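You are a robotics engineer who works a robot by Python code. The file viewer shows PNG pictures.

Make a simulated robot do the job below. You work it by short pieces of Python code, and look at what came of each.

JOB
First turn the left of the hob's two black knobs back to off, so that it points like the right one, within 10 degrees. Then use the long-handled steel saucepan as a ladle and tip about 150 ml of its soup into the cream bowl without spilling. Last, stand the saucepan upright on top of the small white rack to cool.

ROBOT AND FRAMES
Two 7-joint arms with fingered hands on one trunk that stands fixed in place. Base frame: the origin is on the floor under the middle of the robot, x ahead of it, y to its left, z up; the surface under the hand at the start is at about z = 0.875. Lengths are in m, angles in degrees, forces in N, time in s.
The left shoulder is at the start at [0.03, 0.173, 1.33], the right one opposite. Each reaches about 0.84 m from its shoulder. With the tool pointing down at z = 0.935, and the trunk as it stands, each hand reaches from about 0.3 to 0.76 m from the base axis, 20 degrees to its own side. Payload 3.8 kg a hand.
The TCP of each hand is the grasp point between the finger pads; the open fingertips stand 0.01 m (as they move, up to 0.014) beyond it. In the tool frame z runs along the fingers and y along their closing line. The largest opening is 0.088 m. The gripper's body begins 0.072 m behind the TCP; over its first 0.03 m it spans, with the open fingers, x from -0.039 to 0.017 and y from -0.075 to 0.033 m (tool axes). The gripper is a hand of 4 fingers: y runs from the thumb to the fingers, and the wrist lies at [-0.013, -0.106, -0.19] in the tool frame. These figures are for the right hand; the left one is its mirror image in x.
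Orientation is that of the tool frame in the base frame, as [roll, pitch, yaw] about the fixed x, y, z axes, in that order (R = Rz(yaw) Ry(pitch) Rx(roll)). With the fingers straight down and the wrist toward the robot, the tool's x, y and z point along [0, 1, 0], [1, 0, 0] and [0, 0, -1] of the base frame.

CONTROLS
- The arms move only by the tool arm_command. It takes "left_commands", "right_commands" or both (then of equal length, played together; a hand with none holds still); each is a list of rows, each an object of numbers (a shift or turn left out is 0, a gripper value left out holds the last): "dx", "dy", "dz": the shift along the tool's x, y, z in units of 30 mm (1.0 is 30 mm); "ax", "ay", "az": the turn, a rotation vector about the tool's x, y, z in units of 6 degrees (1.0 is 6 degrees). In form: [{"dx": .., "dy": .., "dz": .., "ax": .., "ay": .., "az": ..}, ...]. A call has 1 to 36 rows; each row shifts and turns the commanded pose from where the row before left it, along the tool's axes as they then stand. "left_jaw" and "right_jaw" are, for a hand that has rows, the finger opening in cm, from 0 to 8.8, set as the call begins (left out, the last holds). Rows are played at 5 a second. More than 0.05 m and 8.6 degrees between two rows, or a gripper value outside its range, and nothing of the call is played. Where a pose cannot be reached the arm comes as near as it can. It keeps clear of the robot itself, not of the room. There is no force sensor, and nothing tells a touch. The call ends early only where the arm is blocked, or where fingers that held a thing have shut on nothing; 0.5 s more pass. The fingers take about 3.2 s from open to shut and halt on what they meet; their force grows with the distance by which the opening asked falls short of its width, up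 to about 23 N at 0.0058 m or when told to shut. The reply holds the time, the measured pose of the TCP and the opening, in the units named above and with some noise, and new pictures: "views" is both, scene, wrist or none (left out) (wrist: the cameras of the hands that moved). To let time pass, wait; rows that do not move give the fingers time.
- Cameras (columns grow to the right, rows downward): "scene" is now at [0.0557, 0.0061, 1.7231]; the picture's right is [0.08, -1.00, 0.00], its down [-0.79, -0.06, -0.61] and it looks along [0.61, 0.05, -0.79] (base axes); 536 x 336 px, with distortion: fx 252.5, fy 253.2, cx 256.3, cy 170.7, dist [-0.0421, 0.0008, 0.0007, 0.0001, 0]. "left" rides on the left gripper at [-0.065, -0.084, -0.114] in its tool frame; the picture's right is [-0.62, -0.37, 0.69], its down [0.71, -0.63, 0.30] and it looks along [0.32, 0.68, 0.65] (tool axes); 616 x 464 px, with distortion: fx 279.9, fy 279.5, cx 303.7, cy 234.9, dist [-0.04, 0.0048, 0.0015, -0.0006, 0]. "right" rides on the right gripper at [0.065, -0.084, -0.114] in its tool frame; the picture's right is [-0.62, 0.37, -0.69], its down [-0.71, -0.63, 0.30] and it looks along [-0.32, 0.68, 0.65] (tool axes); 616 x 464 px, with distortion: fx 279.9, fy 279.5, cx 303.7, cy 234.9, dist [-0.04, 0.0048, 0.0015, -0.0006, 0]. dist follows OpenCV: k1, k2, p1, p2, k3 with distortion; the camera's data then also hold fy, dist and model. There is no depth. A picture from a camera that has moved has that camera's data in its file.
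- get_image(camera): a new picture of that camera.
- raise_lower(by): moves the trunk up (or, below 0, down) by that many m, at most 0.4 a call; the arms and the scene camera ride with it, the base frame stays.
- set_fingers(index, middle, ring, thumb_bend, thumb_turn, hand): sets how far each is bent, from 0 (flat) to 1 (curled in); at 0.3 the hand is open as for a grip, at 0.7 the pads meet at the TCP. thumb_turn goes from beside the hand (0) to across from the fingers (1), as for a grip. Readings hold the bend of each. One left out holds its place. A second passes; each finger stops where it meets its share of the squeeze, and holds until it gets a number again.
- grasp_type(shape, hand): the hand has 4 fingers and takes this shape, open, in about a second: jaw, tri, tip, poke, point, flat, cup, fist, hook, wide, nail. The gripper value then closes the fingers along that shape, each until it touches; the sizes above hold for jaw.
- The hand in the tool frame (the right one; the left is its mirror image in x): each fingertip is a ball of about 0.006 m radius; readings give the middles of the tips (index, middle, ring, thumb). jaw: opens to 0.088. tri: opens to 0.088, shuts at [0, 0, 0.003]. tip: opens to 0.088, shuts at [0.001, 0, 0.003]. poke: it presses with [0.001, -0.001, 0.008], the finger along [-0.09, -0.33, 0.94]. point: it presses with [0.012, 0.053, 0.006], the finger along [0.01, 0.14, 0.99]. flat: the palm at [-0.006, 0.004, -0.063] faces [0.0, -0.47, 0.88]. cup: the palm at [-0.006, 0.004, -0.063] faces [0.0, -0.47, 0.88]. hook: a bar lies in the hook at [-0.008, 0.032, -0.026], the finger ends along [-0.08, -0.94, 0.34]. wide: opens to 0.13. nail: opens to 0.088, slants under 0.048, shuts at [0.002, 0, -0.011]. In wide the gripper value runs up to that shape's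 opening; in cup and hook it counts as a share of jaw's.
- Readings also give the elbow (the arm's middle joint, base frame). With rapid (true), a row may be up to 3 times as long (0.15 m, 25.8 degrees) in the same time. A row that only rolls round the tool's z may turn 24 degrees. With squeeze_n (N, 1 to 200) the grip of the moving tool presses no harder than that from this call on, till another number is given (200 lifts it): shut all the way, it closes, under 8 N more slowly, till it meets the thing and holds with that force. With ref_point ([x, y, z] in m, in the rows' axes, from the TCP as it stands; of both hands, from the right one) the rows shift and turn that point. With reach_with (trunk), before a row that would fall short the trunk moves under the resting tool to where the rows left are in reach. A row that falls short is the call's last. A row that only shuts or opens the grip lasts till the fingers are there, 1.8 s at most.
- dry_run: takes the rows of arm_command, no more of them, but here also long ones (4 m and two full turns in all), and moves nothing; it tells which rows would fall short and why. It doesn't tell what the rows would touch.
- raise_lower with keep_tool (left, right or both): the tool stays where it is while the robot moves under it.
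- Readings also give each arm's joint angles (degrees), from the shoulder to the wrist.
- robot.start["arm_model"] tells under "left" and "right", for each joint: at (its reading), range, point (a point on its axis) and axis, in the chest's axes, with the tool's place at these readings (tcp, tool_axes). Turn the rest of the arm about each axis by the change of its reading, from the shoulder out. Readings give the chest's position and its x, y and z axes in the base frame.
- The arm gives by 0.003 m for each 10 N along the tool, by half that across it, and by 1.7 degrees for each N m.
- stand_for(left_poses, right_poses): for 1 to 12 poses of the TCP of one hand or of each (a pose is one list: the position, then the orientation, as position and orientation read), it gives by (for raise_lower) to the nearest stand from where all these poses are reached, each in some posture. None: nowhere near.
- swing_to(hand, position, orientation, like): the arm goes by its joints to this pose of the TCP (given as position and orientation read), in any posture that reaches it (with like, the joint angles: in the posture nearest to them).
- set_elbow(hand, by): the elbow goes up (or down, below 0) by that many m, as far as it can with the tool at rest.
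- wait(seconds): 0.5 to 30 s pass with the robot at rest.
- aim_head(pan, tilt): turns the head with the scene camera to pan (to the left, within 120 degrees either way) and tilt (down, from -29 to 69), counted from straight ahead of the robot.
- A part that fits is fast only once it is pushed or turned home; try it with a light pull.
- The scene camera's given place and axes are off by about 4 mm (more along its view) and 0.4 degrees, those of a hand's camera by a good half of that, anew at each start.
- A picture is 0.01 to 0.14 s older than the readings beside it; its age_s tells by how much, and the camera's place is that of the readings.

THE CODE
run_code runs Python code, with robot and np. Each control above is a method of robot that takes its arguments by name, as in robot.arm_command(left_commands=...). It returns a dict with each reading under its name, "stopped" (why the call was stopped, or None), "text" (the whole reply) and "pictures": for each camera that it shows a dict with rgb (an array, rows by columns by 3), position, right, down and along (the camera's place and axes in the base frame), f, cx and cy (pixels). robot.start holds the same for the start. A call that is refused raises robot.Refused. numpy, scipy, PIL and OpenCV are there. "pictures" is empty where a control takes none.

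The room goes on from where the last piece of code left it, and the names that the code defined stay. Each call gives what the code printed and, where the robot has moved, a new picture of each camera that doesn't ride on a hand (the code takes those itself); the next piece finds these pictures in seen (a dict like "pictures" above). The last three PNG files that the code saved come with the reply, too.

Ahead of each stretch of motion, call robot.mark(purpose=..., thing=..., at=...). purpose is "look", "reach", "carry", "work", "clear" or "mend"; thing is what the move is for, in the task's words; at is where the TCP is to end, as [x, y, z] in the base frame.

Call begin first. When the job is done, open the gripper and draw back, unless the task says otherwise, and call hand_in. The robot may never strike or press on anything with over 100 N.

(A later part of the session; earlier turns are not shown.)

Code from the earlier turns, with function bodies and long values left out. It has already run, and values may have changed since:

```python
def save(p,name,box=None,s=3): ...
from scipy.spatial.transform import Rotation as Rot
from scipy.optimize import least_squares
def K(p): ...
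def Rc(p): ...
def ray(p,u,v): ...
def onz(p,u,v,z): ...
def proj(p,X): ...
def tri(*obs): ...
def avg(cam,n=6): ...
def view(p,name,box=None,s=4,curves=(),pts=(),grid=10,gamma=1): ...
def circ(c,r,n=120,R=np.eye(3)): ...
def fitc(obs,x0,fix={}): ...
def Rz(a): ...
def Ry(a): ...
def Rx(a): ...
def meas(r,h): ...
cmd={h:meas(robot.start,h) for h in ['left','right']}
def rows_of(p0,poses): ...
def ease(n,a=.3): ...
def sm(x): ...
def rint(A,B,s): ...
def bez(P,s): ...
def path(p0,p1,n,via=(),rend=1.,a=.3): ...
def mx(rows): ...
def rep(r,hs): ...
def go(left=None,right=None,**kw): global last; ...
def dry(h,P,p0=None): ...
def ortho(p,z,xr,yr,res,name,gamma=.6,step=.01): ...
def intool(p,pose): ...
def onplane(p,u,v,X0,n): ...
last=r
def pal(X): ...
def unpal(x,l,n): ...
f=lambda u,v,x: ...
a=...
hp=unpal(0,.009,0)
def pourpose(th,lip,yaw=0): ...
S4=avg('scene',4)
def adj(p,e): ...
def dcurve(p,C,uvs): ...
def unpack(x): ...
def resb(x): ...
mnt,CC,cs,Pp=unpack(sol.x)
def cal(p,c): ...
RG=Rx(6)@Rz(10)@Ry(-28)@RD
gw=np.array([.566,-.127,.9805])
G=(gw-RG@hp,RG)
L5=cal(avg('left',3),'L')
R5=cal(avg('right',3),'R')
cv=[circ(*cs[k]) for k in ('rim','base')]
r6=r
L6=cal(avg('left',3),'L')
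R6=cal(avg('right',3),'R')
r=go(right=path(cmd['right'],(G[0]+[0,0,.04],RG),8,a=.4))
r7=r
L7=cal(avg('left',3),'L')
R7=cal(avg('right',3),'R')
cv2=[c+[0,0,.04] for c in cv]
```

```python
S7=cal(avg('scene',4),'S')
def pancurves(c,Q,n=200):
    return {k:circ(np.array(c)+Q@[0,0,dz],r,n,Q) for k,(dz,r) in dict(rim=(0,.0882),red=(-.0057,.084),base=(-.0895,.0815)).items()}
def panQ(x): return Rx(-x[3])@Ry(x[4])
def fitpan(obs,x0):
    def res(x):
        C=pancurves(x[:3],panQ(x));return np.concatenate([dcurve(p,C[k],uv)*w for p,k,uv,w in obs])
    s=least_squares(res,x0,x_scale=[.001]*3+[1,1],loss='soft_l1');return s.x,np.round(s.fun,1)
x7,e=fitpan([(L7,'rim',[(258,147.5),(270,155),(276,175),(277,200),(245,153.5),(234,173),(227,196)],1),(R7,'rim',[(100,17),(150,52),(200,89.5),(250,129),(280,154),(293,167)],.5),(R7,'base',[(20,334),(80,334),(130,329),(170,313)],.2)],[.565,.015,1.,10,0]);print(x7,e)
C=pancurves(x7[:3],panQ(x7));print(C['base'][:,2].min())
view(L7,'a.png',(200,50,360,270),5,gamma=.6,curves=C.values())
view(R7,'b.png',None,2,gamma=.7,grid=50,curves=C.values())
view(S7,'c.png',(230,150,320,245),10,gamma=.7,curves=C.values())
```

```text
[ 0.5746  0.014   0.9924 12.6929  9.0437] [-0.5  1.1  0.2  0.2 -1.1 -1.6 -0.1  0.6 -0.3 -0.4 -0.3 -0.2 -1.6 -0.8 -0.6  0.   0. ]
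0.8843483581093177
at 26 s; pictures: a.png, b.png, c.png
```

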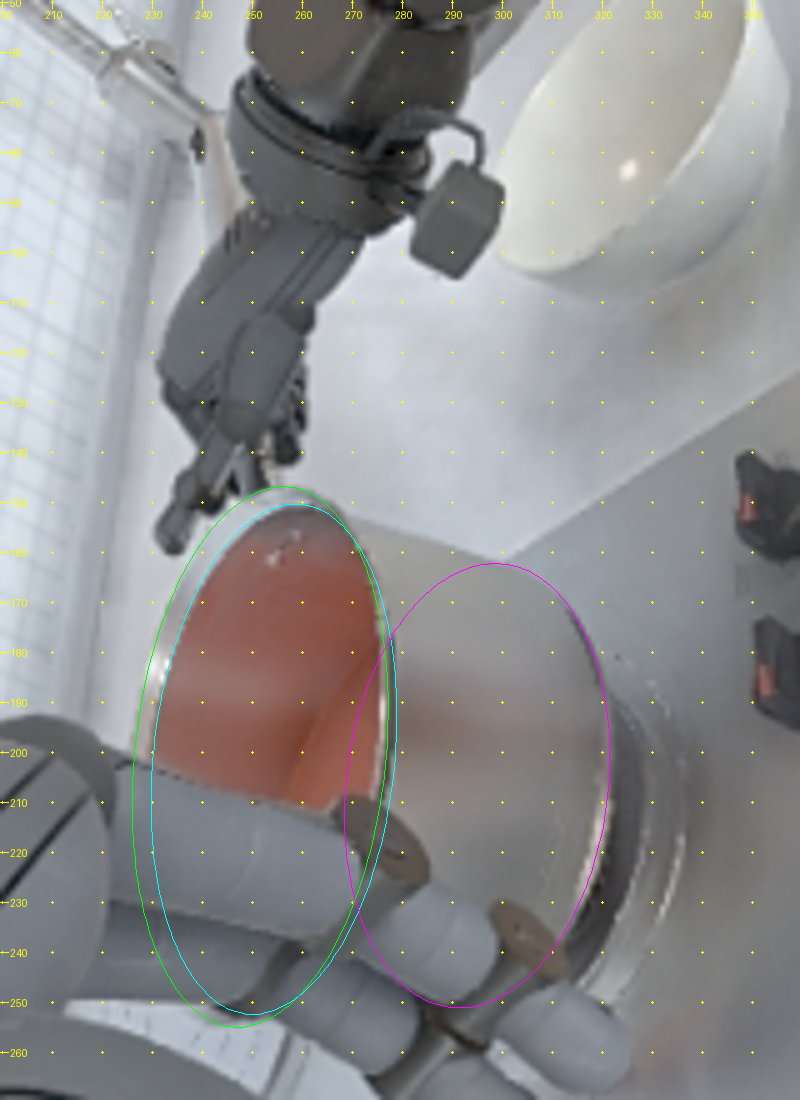

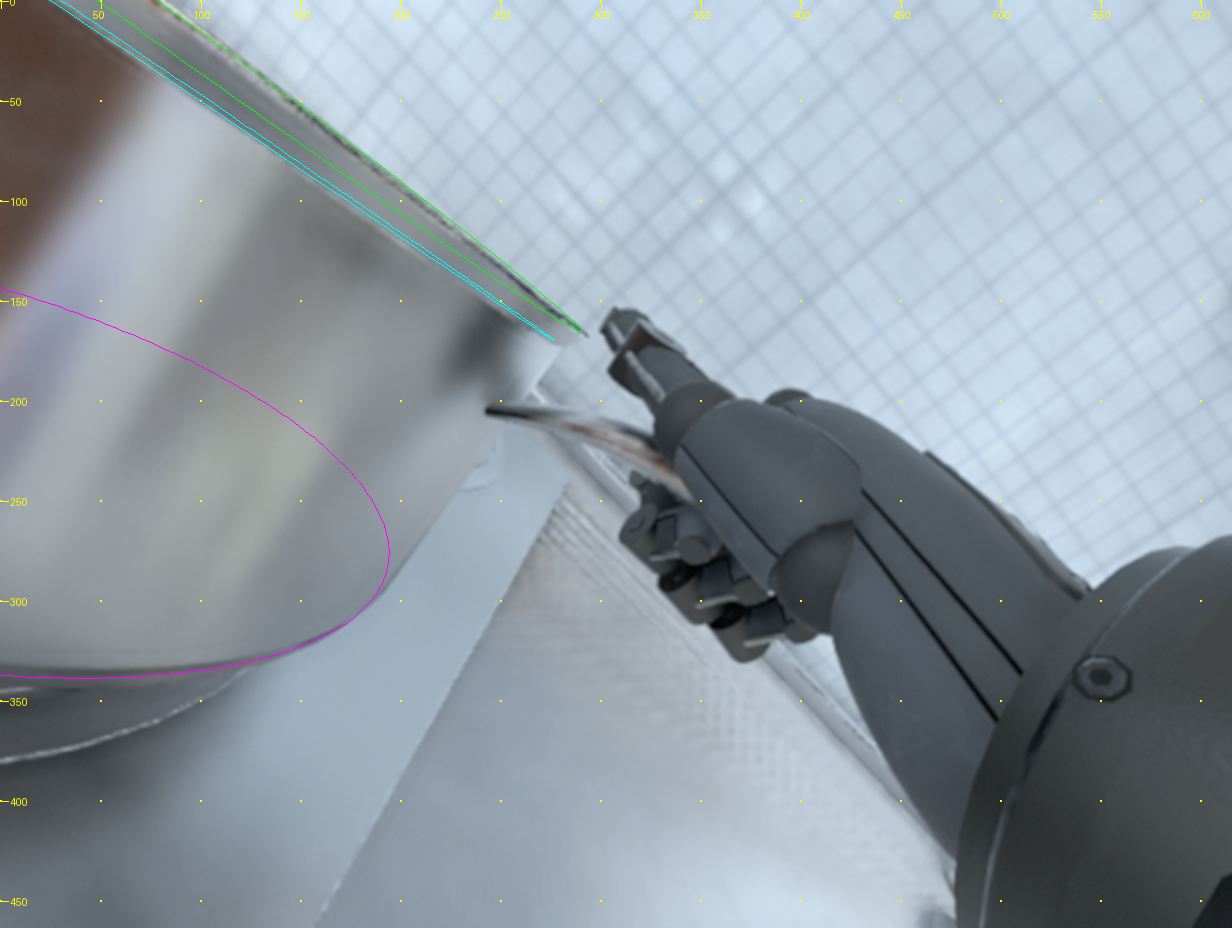

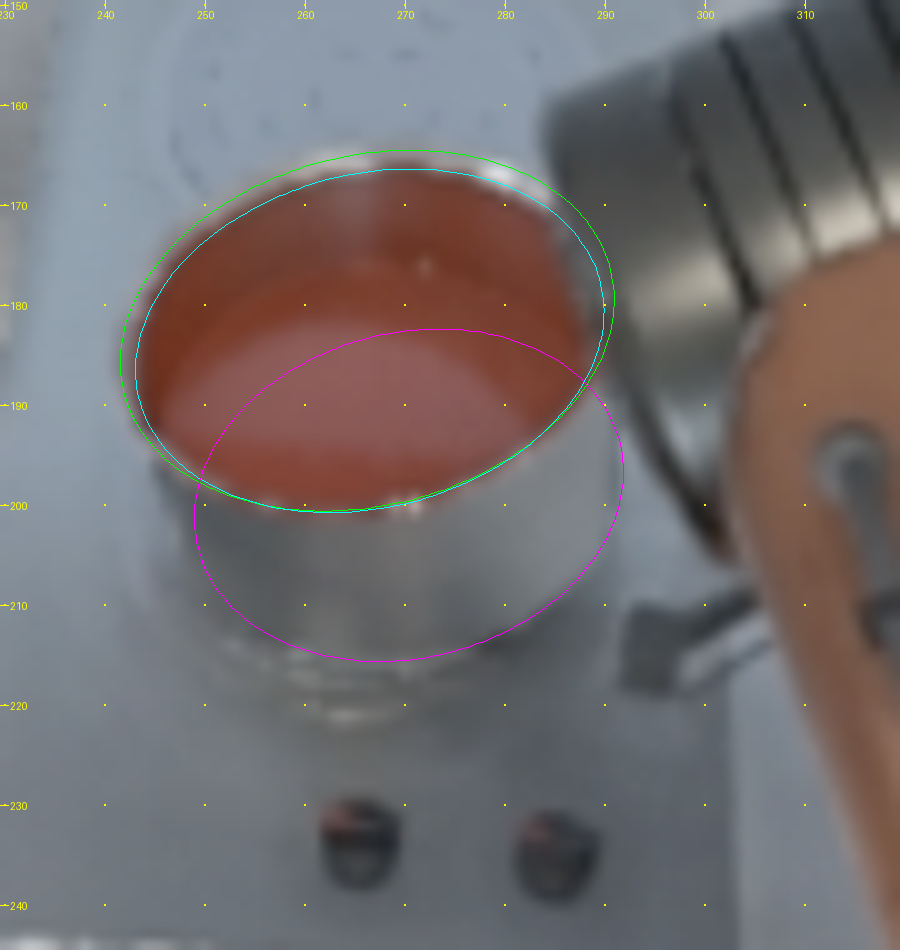

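```python
c0=cs['rim'][0]
root=tri((CC['R4'],164.5,240),(CC['L3'],242,61.5));print(root)
a=np.array([CC['R4']['position']+t*ray(CC['R4'],164.5,240) for t in np.linspace(.05,.16,1000)]);rr=np.hypot(*(a[:,:2]-c0[:2]).T);print(rr.min(),a[np.argmax(rr<.085)])
root=a[np.argmax(rr<.085)]-c0 if rr.min()<.085 else root[0]-c0
hole=Pp['hole']-c0
def panQ(x): return Rx(-x[3])@Ry(x[4])@Rz(x[5])
def fitpan(obs,x0,pts=()):
    def res(x):
        Q=panQ(x);C=pancurves(x[:3],Q)
        return np.concatenate([dcurve(p,C[k],uv)*w for p,k,uv,w in obs]+[(proj(p,x[:3]+Q@X)[0]-uv)*w for p,X,uv,w in pts]+[[(x[5]-x0[5])*.01]])
    s=least_squares(res,x0,x_scale=[.001]*3+[1,1,1],loss='soft_l1');return s.x,np.round(s.fun,1)
x7,e=fitpan([(L7,'rim',[(258,147.5),(270,155),(276,175),(277,200),(245,153.5),(234,173),(227,196)],1),(R7,'rim',[(100,17),(150,52),(200,89.5),(250,129),(280,154),(293,167)],.5),(R7,'base',[(20,334),(80,334),(130,329),(170,313)],.2)],[.565,.015,1.,10,0,0],[(L7,hole,(239.5,78),1),(R7,root,(242,205),.5)]);print(x7,e)
def handle_in_hand(x,r):
    t,R=meas(r,'right')
    for y,z in [(-.10,.9687),(-.12,.9702),(-.135,.9697),(-.15,.9694),(-.165,.9694)]:
        print(y,[pal(R.T@(x[:3]+panQ(x)@(np.array([.566+dx,y,z])-c0)-t)) for dx in (-.012,0,.012)])
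handle_in_hand(np.r_[c0,0,0,0],r6);handle_in_hand(x7,r7)
Rt7=intool(R7,meas(r7,'right'))
print('dip',pal(onplane(Rt7,318,260,[.012,0,0],[1,0,0])),'pip',pal(onplane(Rt7,322,237,[.0135,0,0],[1,0,0])))
view(R7,'c.png',(230,130,450,350),5,gamma=.6)
view(L7,'a.png',(220,60,300,170),10,gamma=.6)
```

```text
Traceback (most recent call last):
  File "code25", line 3, in <module>
    root=tri((CC['R4'],164.5,240),(CC['L3'],242,61.5));print(root)
  File "code2", line 21, in tri
    d=ray(p,u,v);M=np.eye(3)-np.outer(d,d);A+=M;b+=M@np.array(p['position'])
  File "code2", line 9, in ray
    x=cv2.undistortPoints(np.array([[[u,v]]],float),K(p),np.array(p['dist'],float))[0,0]
      ^^^^^^^^^^^^^^^^^^^
AttributeError: 'list' object has no attribute 'undistortPoints'
at 26 s; pictures: none, as the robot has not moved
```

```python
import cv2
c0=cs['rim'][0]
root=tri((CC['R4'],164.5,240),(CC['L3'],242,61.5));print(root)
a=np.array([CC['R4']['position']+t*ray(CC['R4'],164.5,240) for t in np.linspace(.05,.16,1000)]);rr=np.hypot(*(a[:,:2]-c0[:2]).T);print(rr.min(),a[np.argmax(rr<.085)])
root=a[np.argmax(rr<.085)]-c0 if rr.min()<.085 else root[0]-c0
hole=Pp['hole']-c0
def panQ(x): return Rx(-x[3])@Ry(x[4])@Rz(x[5])
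def fitpan(obs,x0,pts=()):
    def res(x):
        Q=panQ(x);C=pancurves(x[:3],Q)
        return np.concatenate([dcurve(p,C[k],uv)*w for p,k,uv,w in obs]+[(proj(p,x[:3]+Q@X)[0]-uv)*w for p,X,uv,w in pts]+[[(x[5]-x0[5])*.01]])
    s=least_squares(res,x0,x_scale=[.001]*3+[1,1,1],loss='soft_l1');return s.x,np.round(s.fun,1)
x7,e=fitpan([(L7,'rim',[(258,147.5),(270,155),(276,175),(277,200),(245,153.5),(234,173),(227,196)],1),(R7,'rim',[(100,17),(150,52),(200,89.5),(250,129),(280,154),(293,167)],.5),(R7,'base',[(20,334),(80,334),(130,329),(170,313)],.2)],[.565,.015,1.,10,0,0],[(L7,hole,(239.5,78),1),(R7,root,(242,205),.5)]);print(x7,e)
def handle_in_hand(x,r):
    t,R=meas(r,'right')
    for y,z in [(-.10,.9687),(-.12,.9702),(-.135,.9697),(-.15,.9694),(-.165,.9694)]:
        print(y,[pal(R.T@(x[:3]+panQ(x)@(np.array([.566+dx,y,z])-c0)-t)) for dx in (-.012,0,.012)])
handle_in_hand(np.r_[c0,0,0,0],r6);handle_in_hand(x7,r7)
Rt7=intool(R7,meas(r7,'right'))
print('dip',pal(onplane(Rt7,318,260,[.012,0,0],[1,0,0])),'pip',pal(onplane(Rt7,322,237,[.0135,0,0],[1,0,0])))
view(R7,'c.png',(230,130,450,350),5,gamma=.6)
view(L7,'a.png',(220,60,300,170),10,gamma=.6)
```

```text
(array([ 0.5477, -0.0693,  0.9584]), [array([-0.4, -0.5]), array([ 0.2, -0.4])])
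0.08192928350885971 [ 0.5529 -0.0688  0.9545]
[ 0.5722  0.0138  0.997  10.0653  7.9197 -3.0454] [-2.2 -0.4  0.2  1.8 -1.6 -2.2 -1.5  1.2  0.4 -0.3 -0.5 -0.3 -0.8 -0.1  0.2  0.9  1.2 -1.  -0.1 -1.2  1.9 -0. ]
-0.1 [array([27.8,  2.5, 13.1]), array([25.7, 14.3, 13.1]), array([23.6, 26.2, 13. ])]
-0.12 [array([ 8.4, -0.9,  9.4]), array([ 6.3, 10.9,  9.3]), array([ 4.2, 22.7,  9.3])]
-0.135 [array([-6.3, -3.5,  8.2]), array([-8.4,  8.3,  8.2]), array([-10.5,  20.1,   8.1])]
-0.15 [array([-21. ,  -6.1,   6.8]), array([-23.1,   5.7,   6.8]), array([-25.2,  17.5,   6.8])]
-0.165 [array([-35.7,  -8.7,   5.2]), array([-37.8,   3.1,   5.1]), array([-39.9,  14.9,   5.1])]
-0.1 [array([25.5,  2.3, 15.4]), array([22.5, 13.8, 16.8]), array([19.4, 25.4, 18.2])]
-0.12 [array([ 7.1, -1.7,  8.5]), array([4.1, 9.8, 9.9]), array([ 1. , 21.3, 11.4])]
-0.135 [array([-7. , -5.1,  4.9]), array([-10.1,   6.5,   6.3]), array([-13.2,  18. ,   7.7])]
-0.15 [array([-21.2,  -8.4,   1.1]), array([-24.2,   3.2,   2.5]), array([-27.3,  14.7,   3.9])]
-0.165 [array([-35.2, -11.6,  -3. ]), array([-38.3,  -0.1,  -1.6]), array([-41.4,  11.4,  -0.2])]
dip [12.   7.4 27. ] pip [13.5 23.5 22.5]
at 26 s; pictures: c.png, a.png
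```

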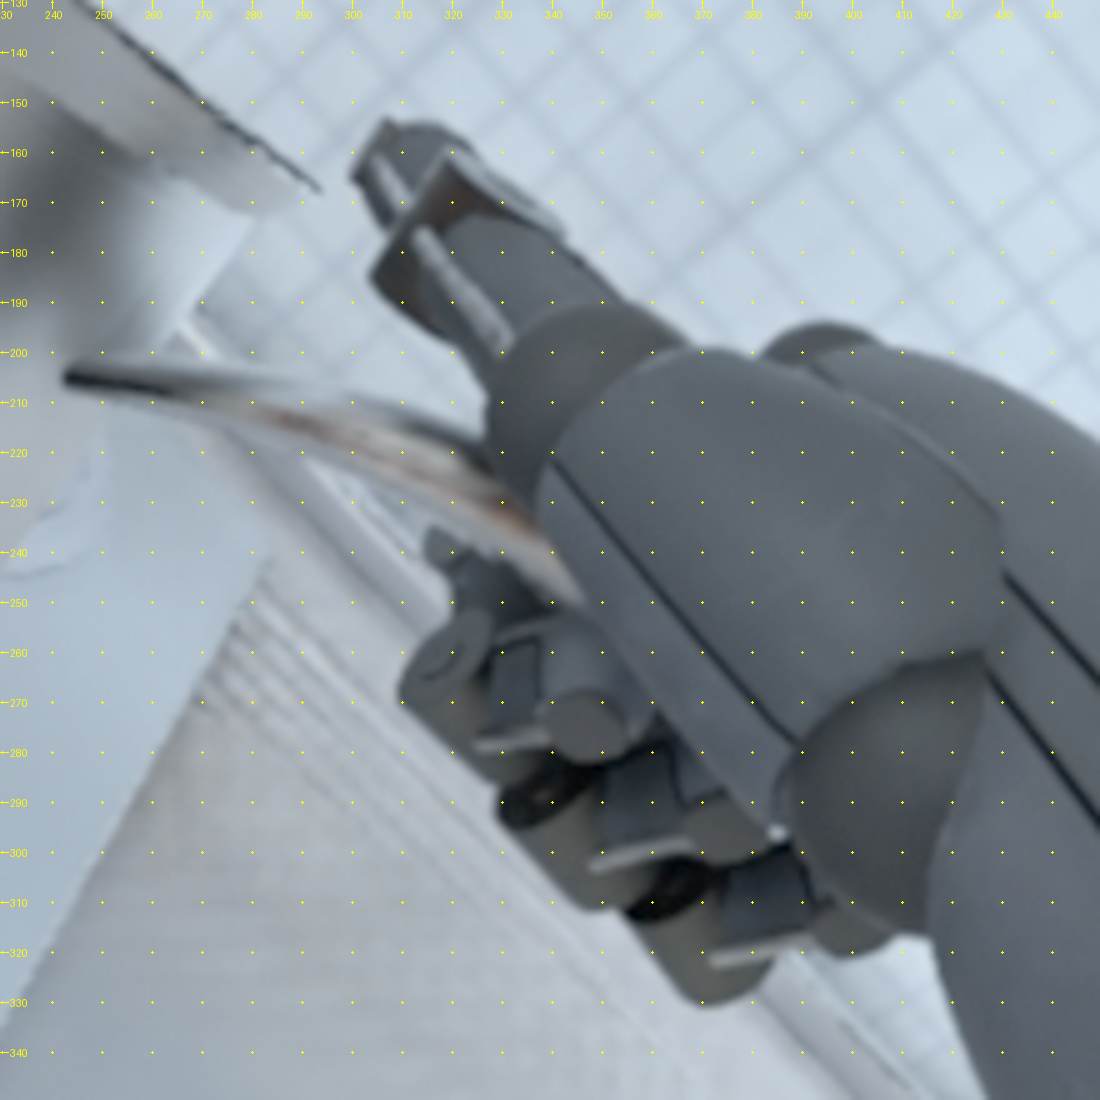

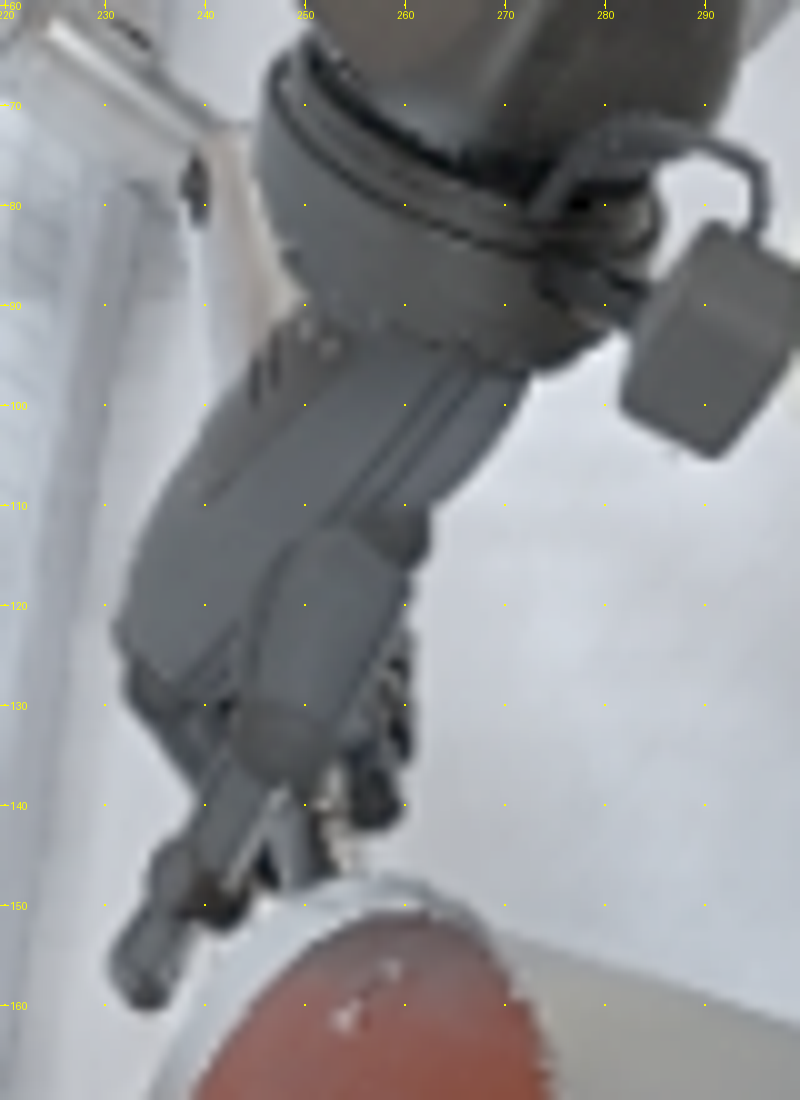

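```python
def about(pose,Q,piv,sh=(0,0,0)): return (piv+Q@(pose[0]-piv)+np.array(sh),Q@pose[1])
piv=cmd['right'][0]+cmd['right'][1]@unpal(0,.009,.009)
p0=cmd['right']
P=[about(p0,Rx(9*s)@Ry(-5*s),piv,np.array([0,-.005*s,.04])*s) for s in ease(9,.4)]
r=go(right=P);r8=r
print([pal(t) for t in r['right_fingertips']])
def carry(x,ra,rb):
    ta,Ra=meas(ra,'right') if isinstance(ra,dict) else ra;tb,Rb=meas(rb,'right') if isinstance(rb,dict) else rb;D=Rb@Ra.T
    e=Rot.from_matrix(D@panQ(x)).as_euler('XYZ',degrees=True)
    return np.r_[tb+D@(x[:3]-ta),-e[0],e[1],e[2]]
x8=carry(x7,r7,r8);print(x8)
def shots(): return cal(avg('left',3),'L'),cal(avg('right',3),'R'),cal(avg('scene',3),'S')
L8,R8,S8=shots()
C=pancurves(x8[:3],panQ(x8));pp=[x8[:3]+panQ(x8)@root,x8[:3]+panQ(x8)@hole]
view(L8,'a.png',(180,40,360,270),5,gamma=.6,curves=C.values(),pts=pp)
view(R8,'b.png',None,2,gamma=.7,grid=50,curves=C.values(),pts=pp)
view(S8,'c.png',(230,135,320,245),10,gamma=.7,curves=C.values())
```

```text
t 28.4 stopped None
right [ 0.582  -0.1157  1.0085] [144.6, -13.6, 101.2] err mm [-4.9  0.2  1.4] deg [-0.3  0.2  0.5] w 0.0001 hook [0.98, 1.0, 1.0, 0.82, 0.13] 
 tips [[0.0046, -0.0061, -0.045], [-0.009, -0.0047, -0.0498], [-0.0225, -0.0046, -0.0562], [0.0329, 0.0452, -0.0364]] 
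 q [-20.5, 82.7, -40.5, 105.0, -9.5, -75.7, 35.4] elbow [0.3381, -0.0938, 1.3767]
[array([ 4.6, -0.5, 20.6]), array([-9. , -1.5, 15.7]), array([-22.5,  -4.4,  10. ]), array([32.9, 48.9,  4.2])]
[ 0.5691  0.0087  1.0625  0.7125  3.134  -3.2689]
at 28 s; pictures: scene, a.png, b.png, c.png
```

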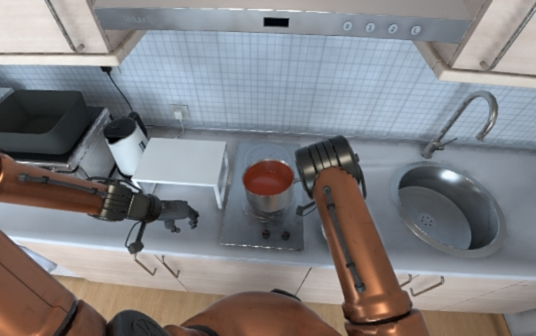

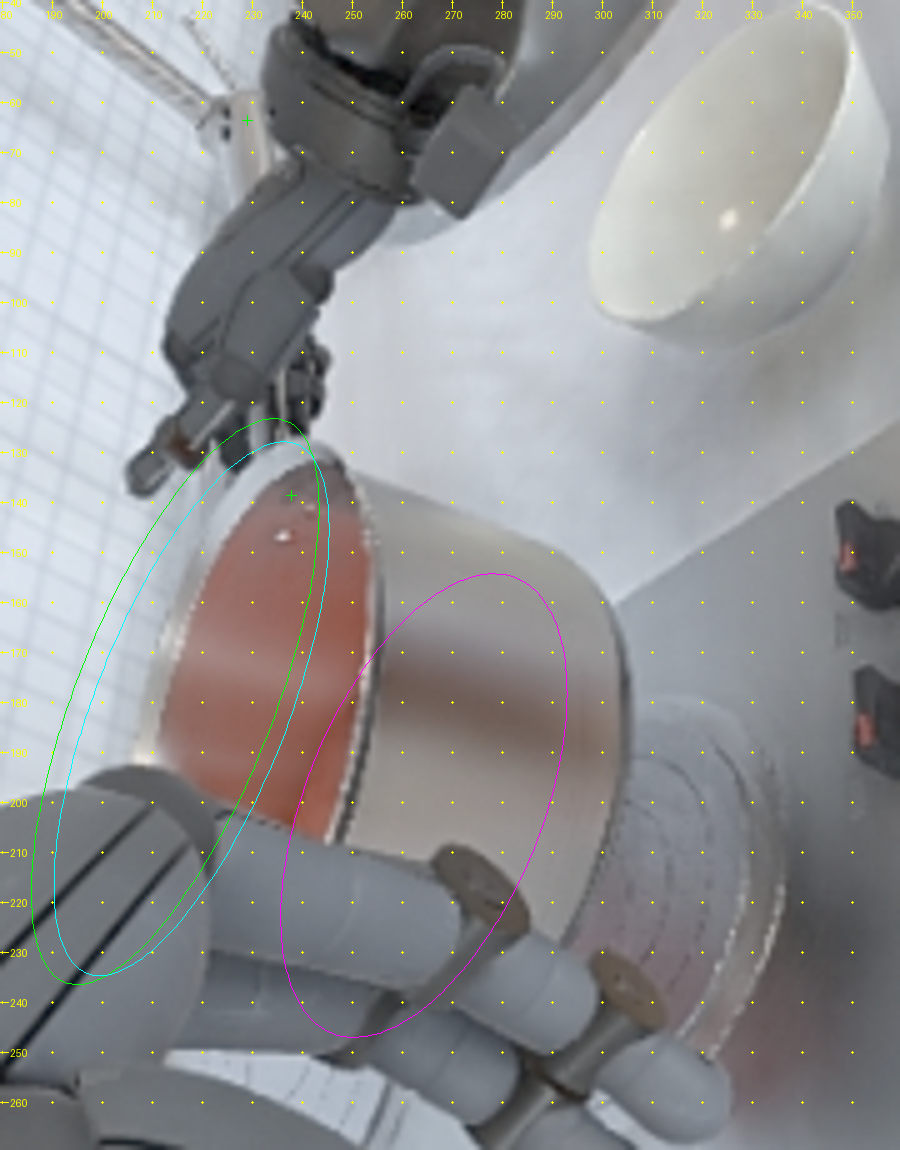

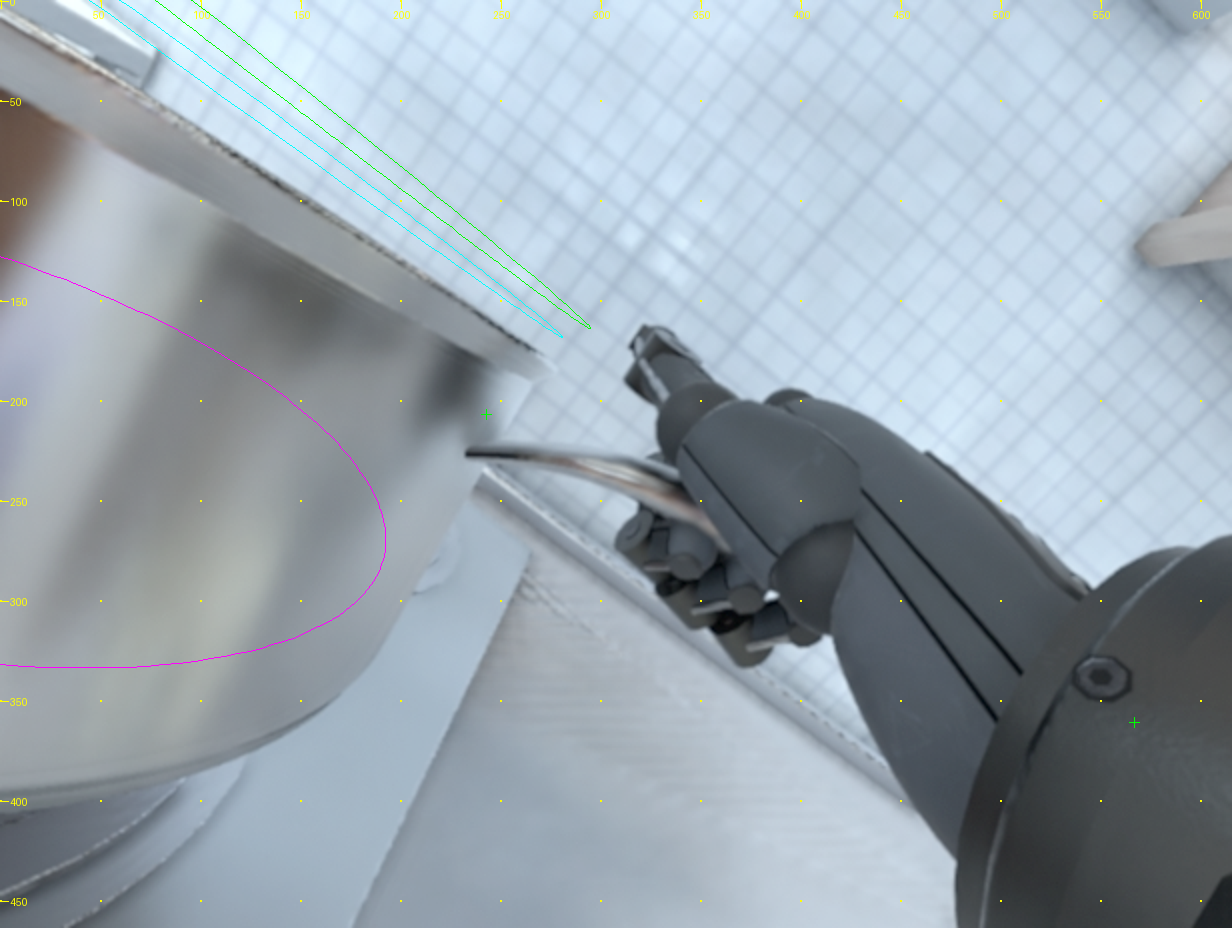

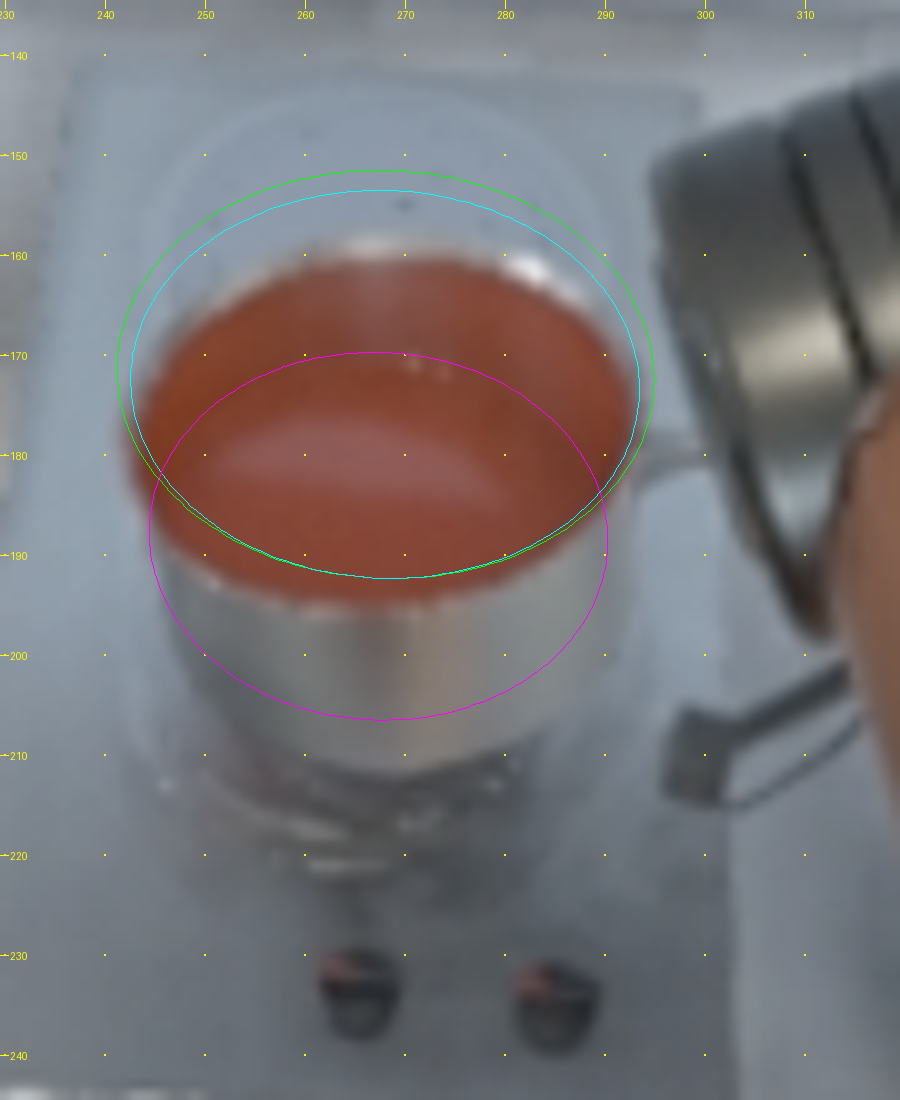

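```python
x8,e=fitpan([(L8,'rim',[(240,127.5),(249,135),(254,152),(253,178),(246,205),(228,134),(216,155),(207,185)],1),(L8,'base',[(298,155),(304,170),(305,190),(301,212)],.7),
 (R8,'rim',[(20,21),(70,47),(120,77),(170,110),(220,144),(265,174)],.5),(R8,'base',[(30,400),(80,391),(130,373),(165,353)],.15),
 (S8,'rim',[(267,158.5),(283,160.7),(253,163.5),(241.3,180),(251,193),(266,195.7),(283,190.7),(293.7,176)],1)],x8,[(L8,hole,(224.5,63.5),.7),(R8,root,(232,226),.5)]);print(x8,e)
handle_in_hand(x8,r8)
C=pancurves(x8[:3],panQ(x8));print(C['base'][:,2].min())
zz=np.arange(-.0875,0,.0005)+.00025
rp=np.interp(zz,[-.0875,-.0865,-.084,-.080,-.0057,0],[.074,.078,.081,.0828,.0835,.0875])
def vol(th,lev):  # lev: surface height over the rim centre
    t=np.radians(max(th,.01));y=np.clip((zz*np.cos(t)-lev)/np.sin(t)/rp,-1,1)
    return (rp**2*(np.arccos(y)-y*np.sqrt(1-y*y))).sum()*.0005*1e6
def crest(th): t=np.radians(th);return (zz*np.cos(t)-rp*np.sin(t)).max()
print('V0',vol(0,.9111-.9815));print([(th,round(vol(th,crest(th)))) for th in range(36,76,2)])
bc=cs['bowl'][0]
prof=[(0,.068),(-.01,.066),(-.02,.063),(-.03,.058),(-.04,.050),(-.05,.037),(-.058,.03)]
view(CC['L1'],'a.png',(195,95,300,215),9,gamma=1.2,curves=[circ(bc+[0,0,z],r_) for z,r_ in prof])
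view(CC['L4'],'b.png',(285,30,370,120),11,gamma=1.2,curves=[circ(bc+[0,0,z],r_) for z,r_ in prof])
view(CC['R0'],'c.png',(50,295,180,415),7,gamma=1.2,curves=[circ(bc+[0,0,z],r_) for z,r_ in prof])
```

```text
[ 0.566   0.0092  1.0389  8.5628  8.5382 -1.4323] [-0.6 -0.5  0.4  0.2 -1.  -0.1 -0.   0.8  0.1 -0.1  0.   0.5  1.2 -0.6 -0.9 -0.1  0.7  0.4  0.9  0.9  0.6  0.6  0.   0.  -0.6  0.4  0.6  0.2 -0.2 -0.3 -1.5
 -0.2 -0.5  2.8  0. ]
-0.1 [array([23.9,  1. , 21.6]), array([20.7, 12.3, 24.1]), array([17.6, 23.6, 26.6])]
-0.12 [array([ 6.4, -1.9, 12.3]), array([ 3.2,  9.4, 14.8]), array([ 0.1, 20.7, 17.2])]
-0.135 [array([-7.3, -4.5,  6.7]), array([-10.5,   6.8,   9.2]), array([-13.6,  18.1,  11.7])]
-0.15 [array([-20.9,  -7.1,   1. ]), array([-24.1,   4.2,   3.5]), array([-27.3,  15.5,   6. ])]
-0.165 [array([-34.4,  -9.6,  -5. ]), array([-37.6,   1.7,  -2.5]), array([-40.8,  13. ,  -0. ])]
0.9343405031468164
V0 356.9221085919759
[(36, 593), (38, 537), (40, 486), (42, 439), (44, 396), (46, 357), (48, 321), (50, 288), (52, 258), (54, 230), (56, 205), (58, 183), (60, 163), (62, 145), (64, 127), (66, 111), (68, 96), (70, 82), (72, 69), (74, 57)]
at 28 s; pictures: a.png, b.png, c.png
```

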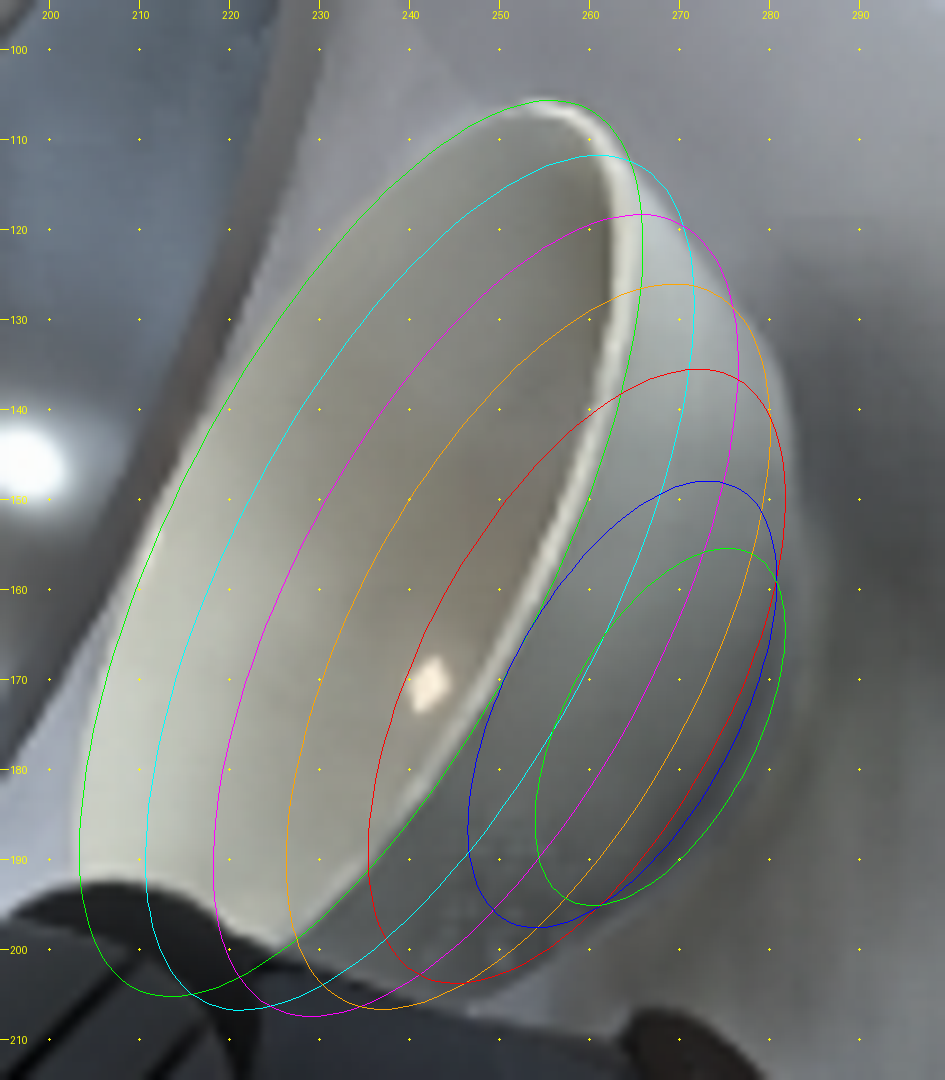

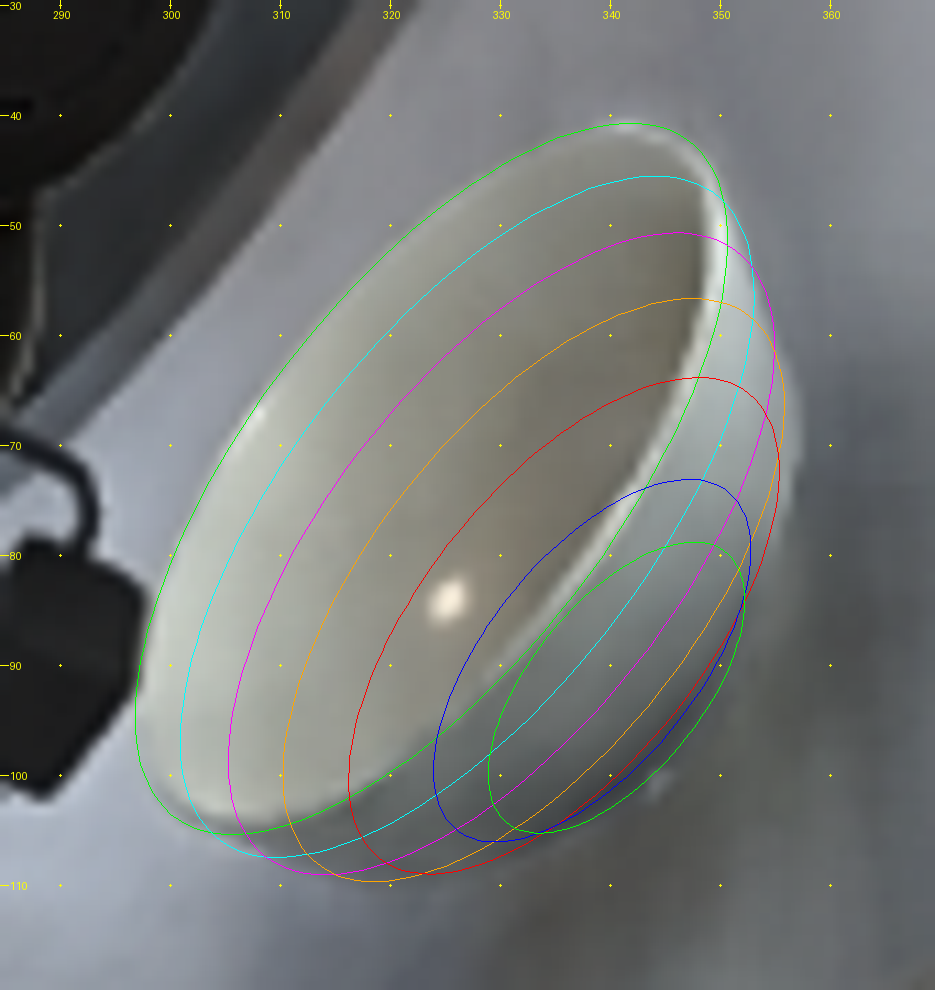

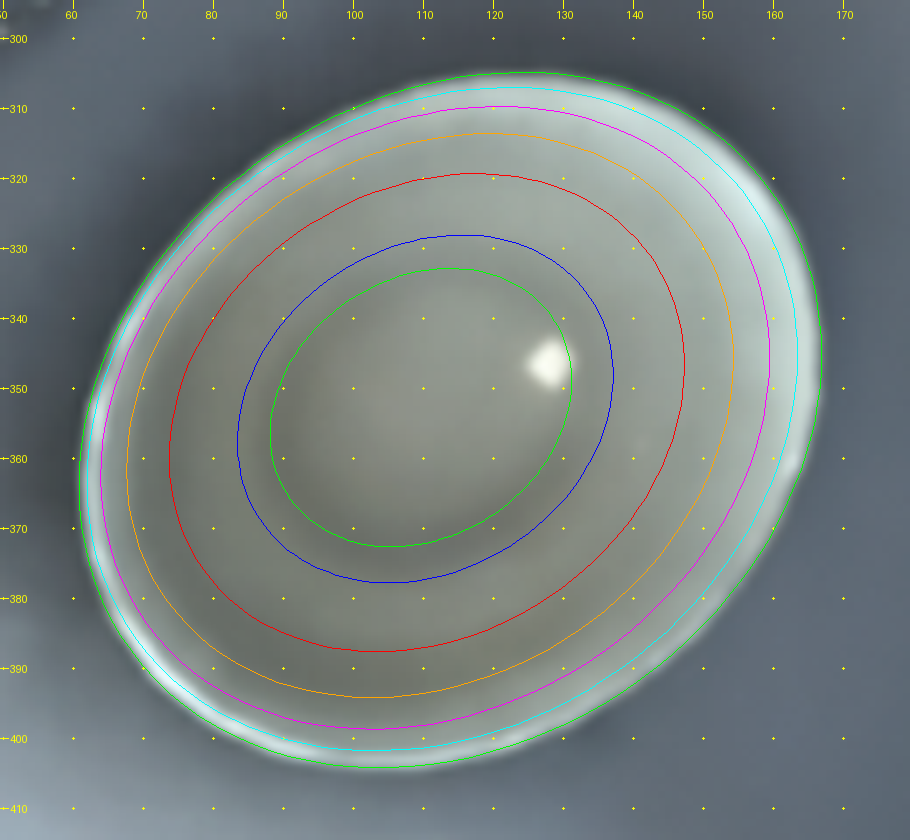

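```python
def xof(c,Q):
    e=Rot.from_matrix(Q).as_euler('XYZ',degrees=True);return np.r_[c,-e[0],e[1],e[2]]
def lipof(x):
    n=panQ(x)[:,2];d=np.array([0,0,-1.])+n*n[2];d/=np.linalg.norm(d)
    return x[:3]+.0882*d,np.degrees(np.arccos(n[2])),np.degrees(np.arctan2(n[1],n[0]))
def handfor(xt,xn,pose):
    D=panQ(xt)@panQ(xn).T;return (xt[:3]+D@(pose[0]-xn[:3]),D@pose[1])
def panpts(x):
    Q=panQ(x);return np.concatenate([circ(x[:3]+Q@[0,0,z],r_,90,Q) for z,r_ in [(0,.0885)]+[(z,.085) for z in np.arange(-.006,-.086,-.004)]+[(-.0905,r_) for r_ in np.arange(.082,0,-.008)]])
bc=np.array([.4498,-.249,.936]);brim=circ(bc,.068,90)
from scipy.spatial import cKDTree
def clear(x):
    A=panpts(x);return cKDTree(brim).query(A)[0].min(),A[:,2].min()
print('faucet tip',tri((CC['L1'],60,123),(cal(S4,'S'),479,137)))
cmd['right']=meas(last,'right');p0=cmd['right']
Qt=Rz(7)@Rx(-37)@Ry(5)
xt=xof(np.zeros(3),Qt);xt[:3]=np.array([.45,-.275,1.008])-lipof(xt)[0];print(xt,lipof(xt))
N=27;P=[]
for t in np.arange(1,N+1)/N:
    s=sm(t)
    c=bez([x8[:3],[.56,-.06,1.13],[.47,-.31,1.135],xt[:3]],s)
    x=xof(c,rint(panQ(x8),Qt,sm((t-.3)/.7)));P.append(handfor(x,x8,p0));print(np.round(x,3),np.round(clear(x),3))
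Pq=list(P)
for th in (45,52,60,66):
    x=xof(np.zeros(3),Rz(7)@Rx(-th)@Ry(5));x[:3]=np.array([.45,-.272,.985])-lipof(x)[0];Pq.append(handfor(x,x8,p0))
dry('right',P);dry('right',Pq);print(P[-1][0])
```

```text
faucet tip (array([ 0.7207, -0.7067,  1.1307]), [array([ 0.2, -0.1]), array([-0.1, -0.1])])
[ 0.4484 -0.3452  1.0614 37.2816  0.7702  5.5859] (array([ 0.45 , -0.275,  1.008]), np.float64(37.288370781295974), np.float64(88.72858863854486))
[ 0.566  0.008  1.04   8.563  8.538 -1.432] [0.12  0.934]
[ 0.566  0.006  1.043  8.563  8.538 -1.432] [0.119 0.937]
[ 0.565  0.001  1.048  8.563  8.538 -1.432] [0.116 0.942]
[ 0.564 -0.005  1.054  8.563  8.538 -1.432] [0.113 0.949]
[ 0.562 -0.014  1.061  8.563  8.538 -1.432] [0.108 0.956]
[ 0.56  -0.025  1.069  8.563  8.538 -1.432] [0.103 0.964]
[ 0.557 -0.039  1.077  8.563  8.538 -1.432] [0.098 0.972]
[ 0.552 -0.055  1.085  8.563  8.538 -1.432] [0.093 0.98 ]
[ 0.547 -0.074  1.093  8.756  8.5   -1.374] [0.091 0.987]
[ 0.541 -0.095  1.099  9.394  8.371 -1.182] [0.092 0.993]
[ 0.534 -0.119  1.104 10.423  8.159 -0.875] [0.093 0.998]
[ 0.526 -0.143  1.108 11.792  7.868 -0.472] [0.092 1.001]
[ 0.517 -0.168  1.111 13.445  7.503  0.005] [0.088 1.002]
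[ 0.509 -0.193  1.112 15.329  7.069  0.537] [0.08  1.002]
[ 0.5   -0.218  1.112 17.39   6.574  1.104] [0.07 1.  ]
[ 0.492 -0.241  1.11  19.575  6.025  1.686] [0.061 0.997]
[ 0.484 -0.262  1.107 21.831  5.433  2.266] [0.057 0.992]
[ 0.476 -0.281  1.103 24.107  4.811  2.828] [0.053 0.986]
[ 0.47  -0.298  1.097 26.351  4.175  3.36 ] [0.047 0.98 ]
[ 0.464 -0.311  1.092 28.515  3.539  3.849] [0.04  0.973]
[ 0.46  -0.322  1.086 30.548  2.924  4.288] [0.032 0.966]
[ 0.456 -0.331  1.079 32.402  2.348  4.669] [0.024 0.959]
[ 0.453 -0.337  1.074 34.028  1.832  4.989] [0.017 0.953]
[ 0.451 -0.341  1.069 35.378  1.396  5.244] [0.015 0.947]
[ 0.45  -0.343  1.065 36.403  1.061  5.43 ] [0.014 0.943]
[ 0.449 -0.345  1.062 37.054  0.846  5.546] [0.013 0.941]
[ 0.448 -0.345  1.061 37.282  0.77   5.586] [0.013 0.94 ]
(np.float64(0.0272), np.float64(2.38)) every row is in reach
right fingertips at the last pose, as now bent (base frame): [[0.453, -0.463, 1.123], [0.456, -0.475, 1.132], [0.457, -0.488, 1.14], [0.485, -0.416, 1.136]]
(np.float64(0.0295), np.float64(8.0)) every row is in reach
right fingertips at the last pose, as now bent (base frame): [[0.45, -0.38, 1.177], [0.452, -0.386, 1.19], [0.453, -0.393, 1.203], [0.483, -0.333, 1.167]]
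[ 0.4853 -0.4648  1.0944]
at 28 s; pictures: scene
```

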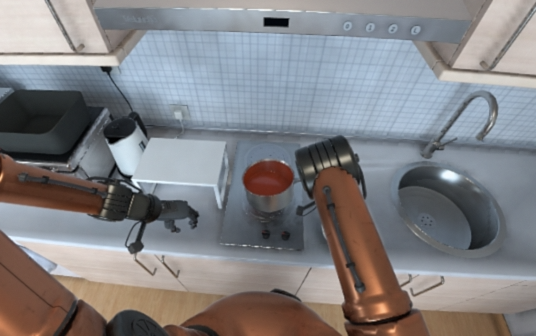

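```python
Qt=Rz(7)@Rx(-35)@Ry(5)
xt=xof(np.zeros(3),Qt);xt[:3]=np.array([.45,-.275,1.022])-lipof(xt)[0]
N=26;P=[]
for t in np.arange(1,N+1)/N:
    c=bez([x8[:3],[.56,-.06,1.12],[.47,-.30,1.125],xt[:3]],sm(t))
    x=xof(c,rint(panQ(x8),Qt,sm((t-.3)/.7)));P.append(handfor(x,x8,p0))
print(clear(xt))
robot.mark(purpose='carry',thing='long-handled steel saucepan',at=[float(v) for v in P[-1][0]])
r=go(right=P);r9=r
print([pal(t) for t in r['right_fingertips']])
x9=carry(x8,r8,r9);print(x9,lipof(x9))
L9,R9,S9=shots()
def show(L,R,S,x,extra=(),lbox=(215,0,370,125),sbox=(305,165,415,260)):
    C=list(pancurves(x[:3],panQ(x)).values());pp=[x[:3]+panQ(x)@root,x[:3]+panQ(x)@hole]
    C=[C[0],C[2]]+list(extra)
    view(L,'a.png',lbox,1300//(lbox[2]-lbox[0]),gamma=.7,curves=C,pts=pp)
    view(R,'b.png',(0,0,420,464),2.5,gamma=.8,grid=20,curves=C,pts=pp)
    view(S,'c.png',sbox,1200//(sbox[2]-sbox[0]),gamma=.7,curves=C,pts=pp)
show(L9,R9,S9,x9)
```

```text
(np.float64(0.022048647470653254), np.float64(0.9517614996367404))
t 33.8 stopped None
right [ 0.4842 -0.4688  1.1   ] [146.9, 12.2, 110.2] err mm [-0.7 -1.1 -1.7] deg [ 0.6 -0.4 -0.5] w 0.0001 hook [0.99, 1.0, 1.0, 0.82, 0.13] 
 tips [[0.0049, -0.0072, -0.0473], [-0.0086, -0.0048, -0.051], [-0.0225, -0.0046, -0.0562], [0.0329, 0.0452, -0.0364]] 
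 q [10.2, 73.5, -73.6, 97.4, -44.4, -100.9, 30.8] elbow [0.3334, -0.2842, 1.3751]
[array([ 4.9, -2.5, 19.1]), array([-8.6, -2.1, 14.7]), array([-22.5,  -4.4,  10. ]), array([32.9, 48.9,  4.2])]
[ 0.4486 -0.3474  1.0724 34.6496  0.9071  5.0321] (array([ 0.4506, -0.2749,  1.0222]), np.float64(34.659978067639585), np.float64(88.4049051821754))
at 34 s; pictures: scene, a.png, b.png, c.png
```

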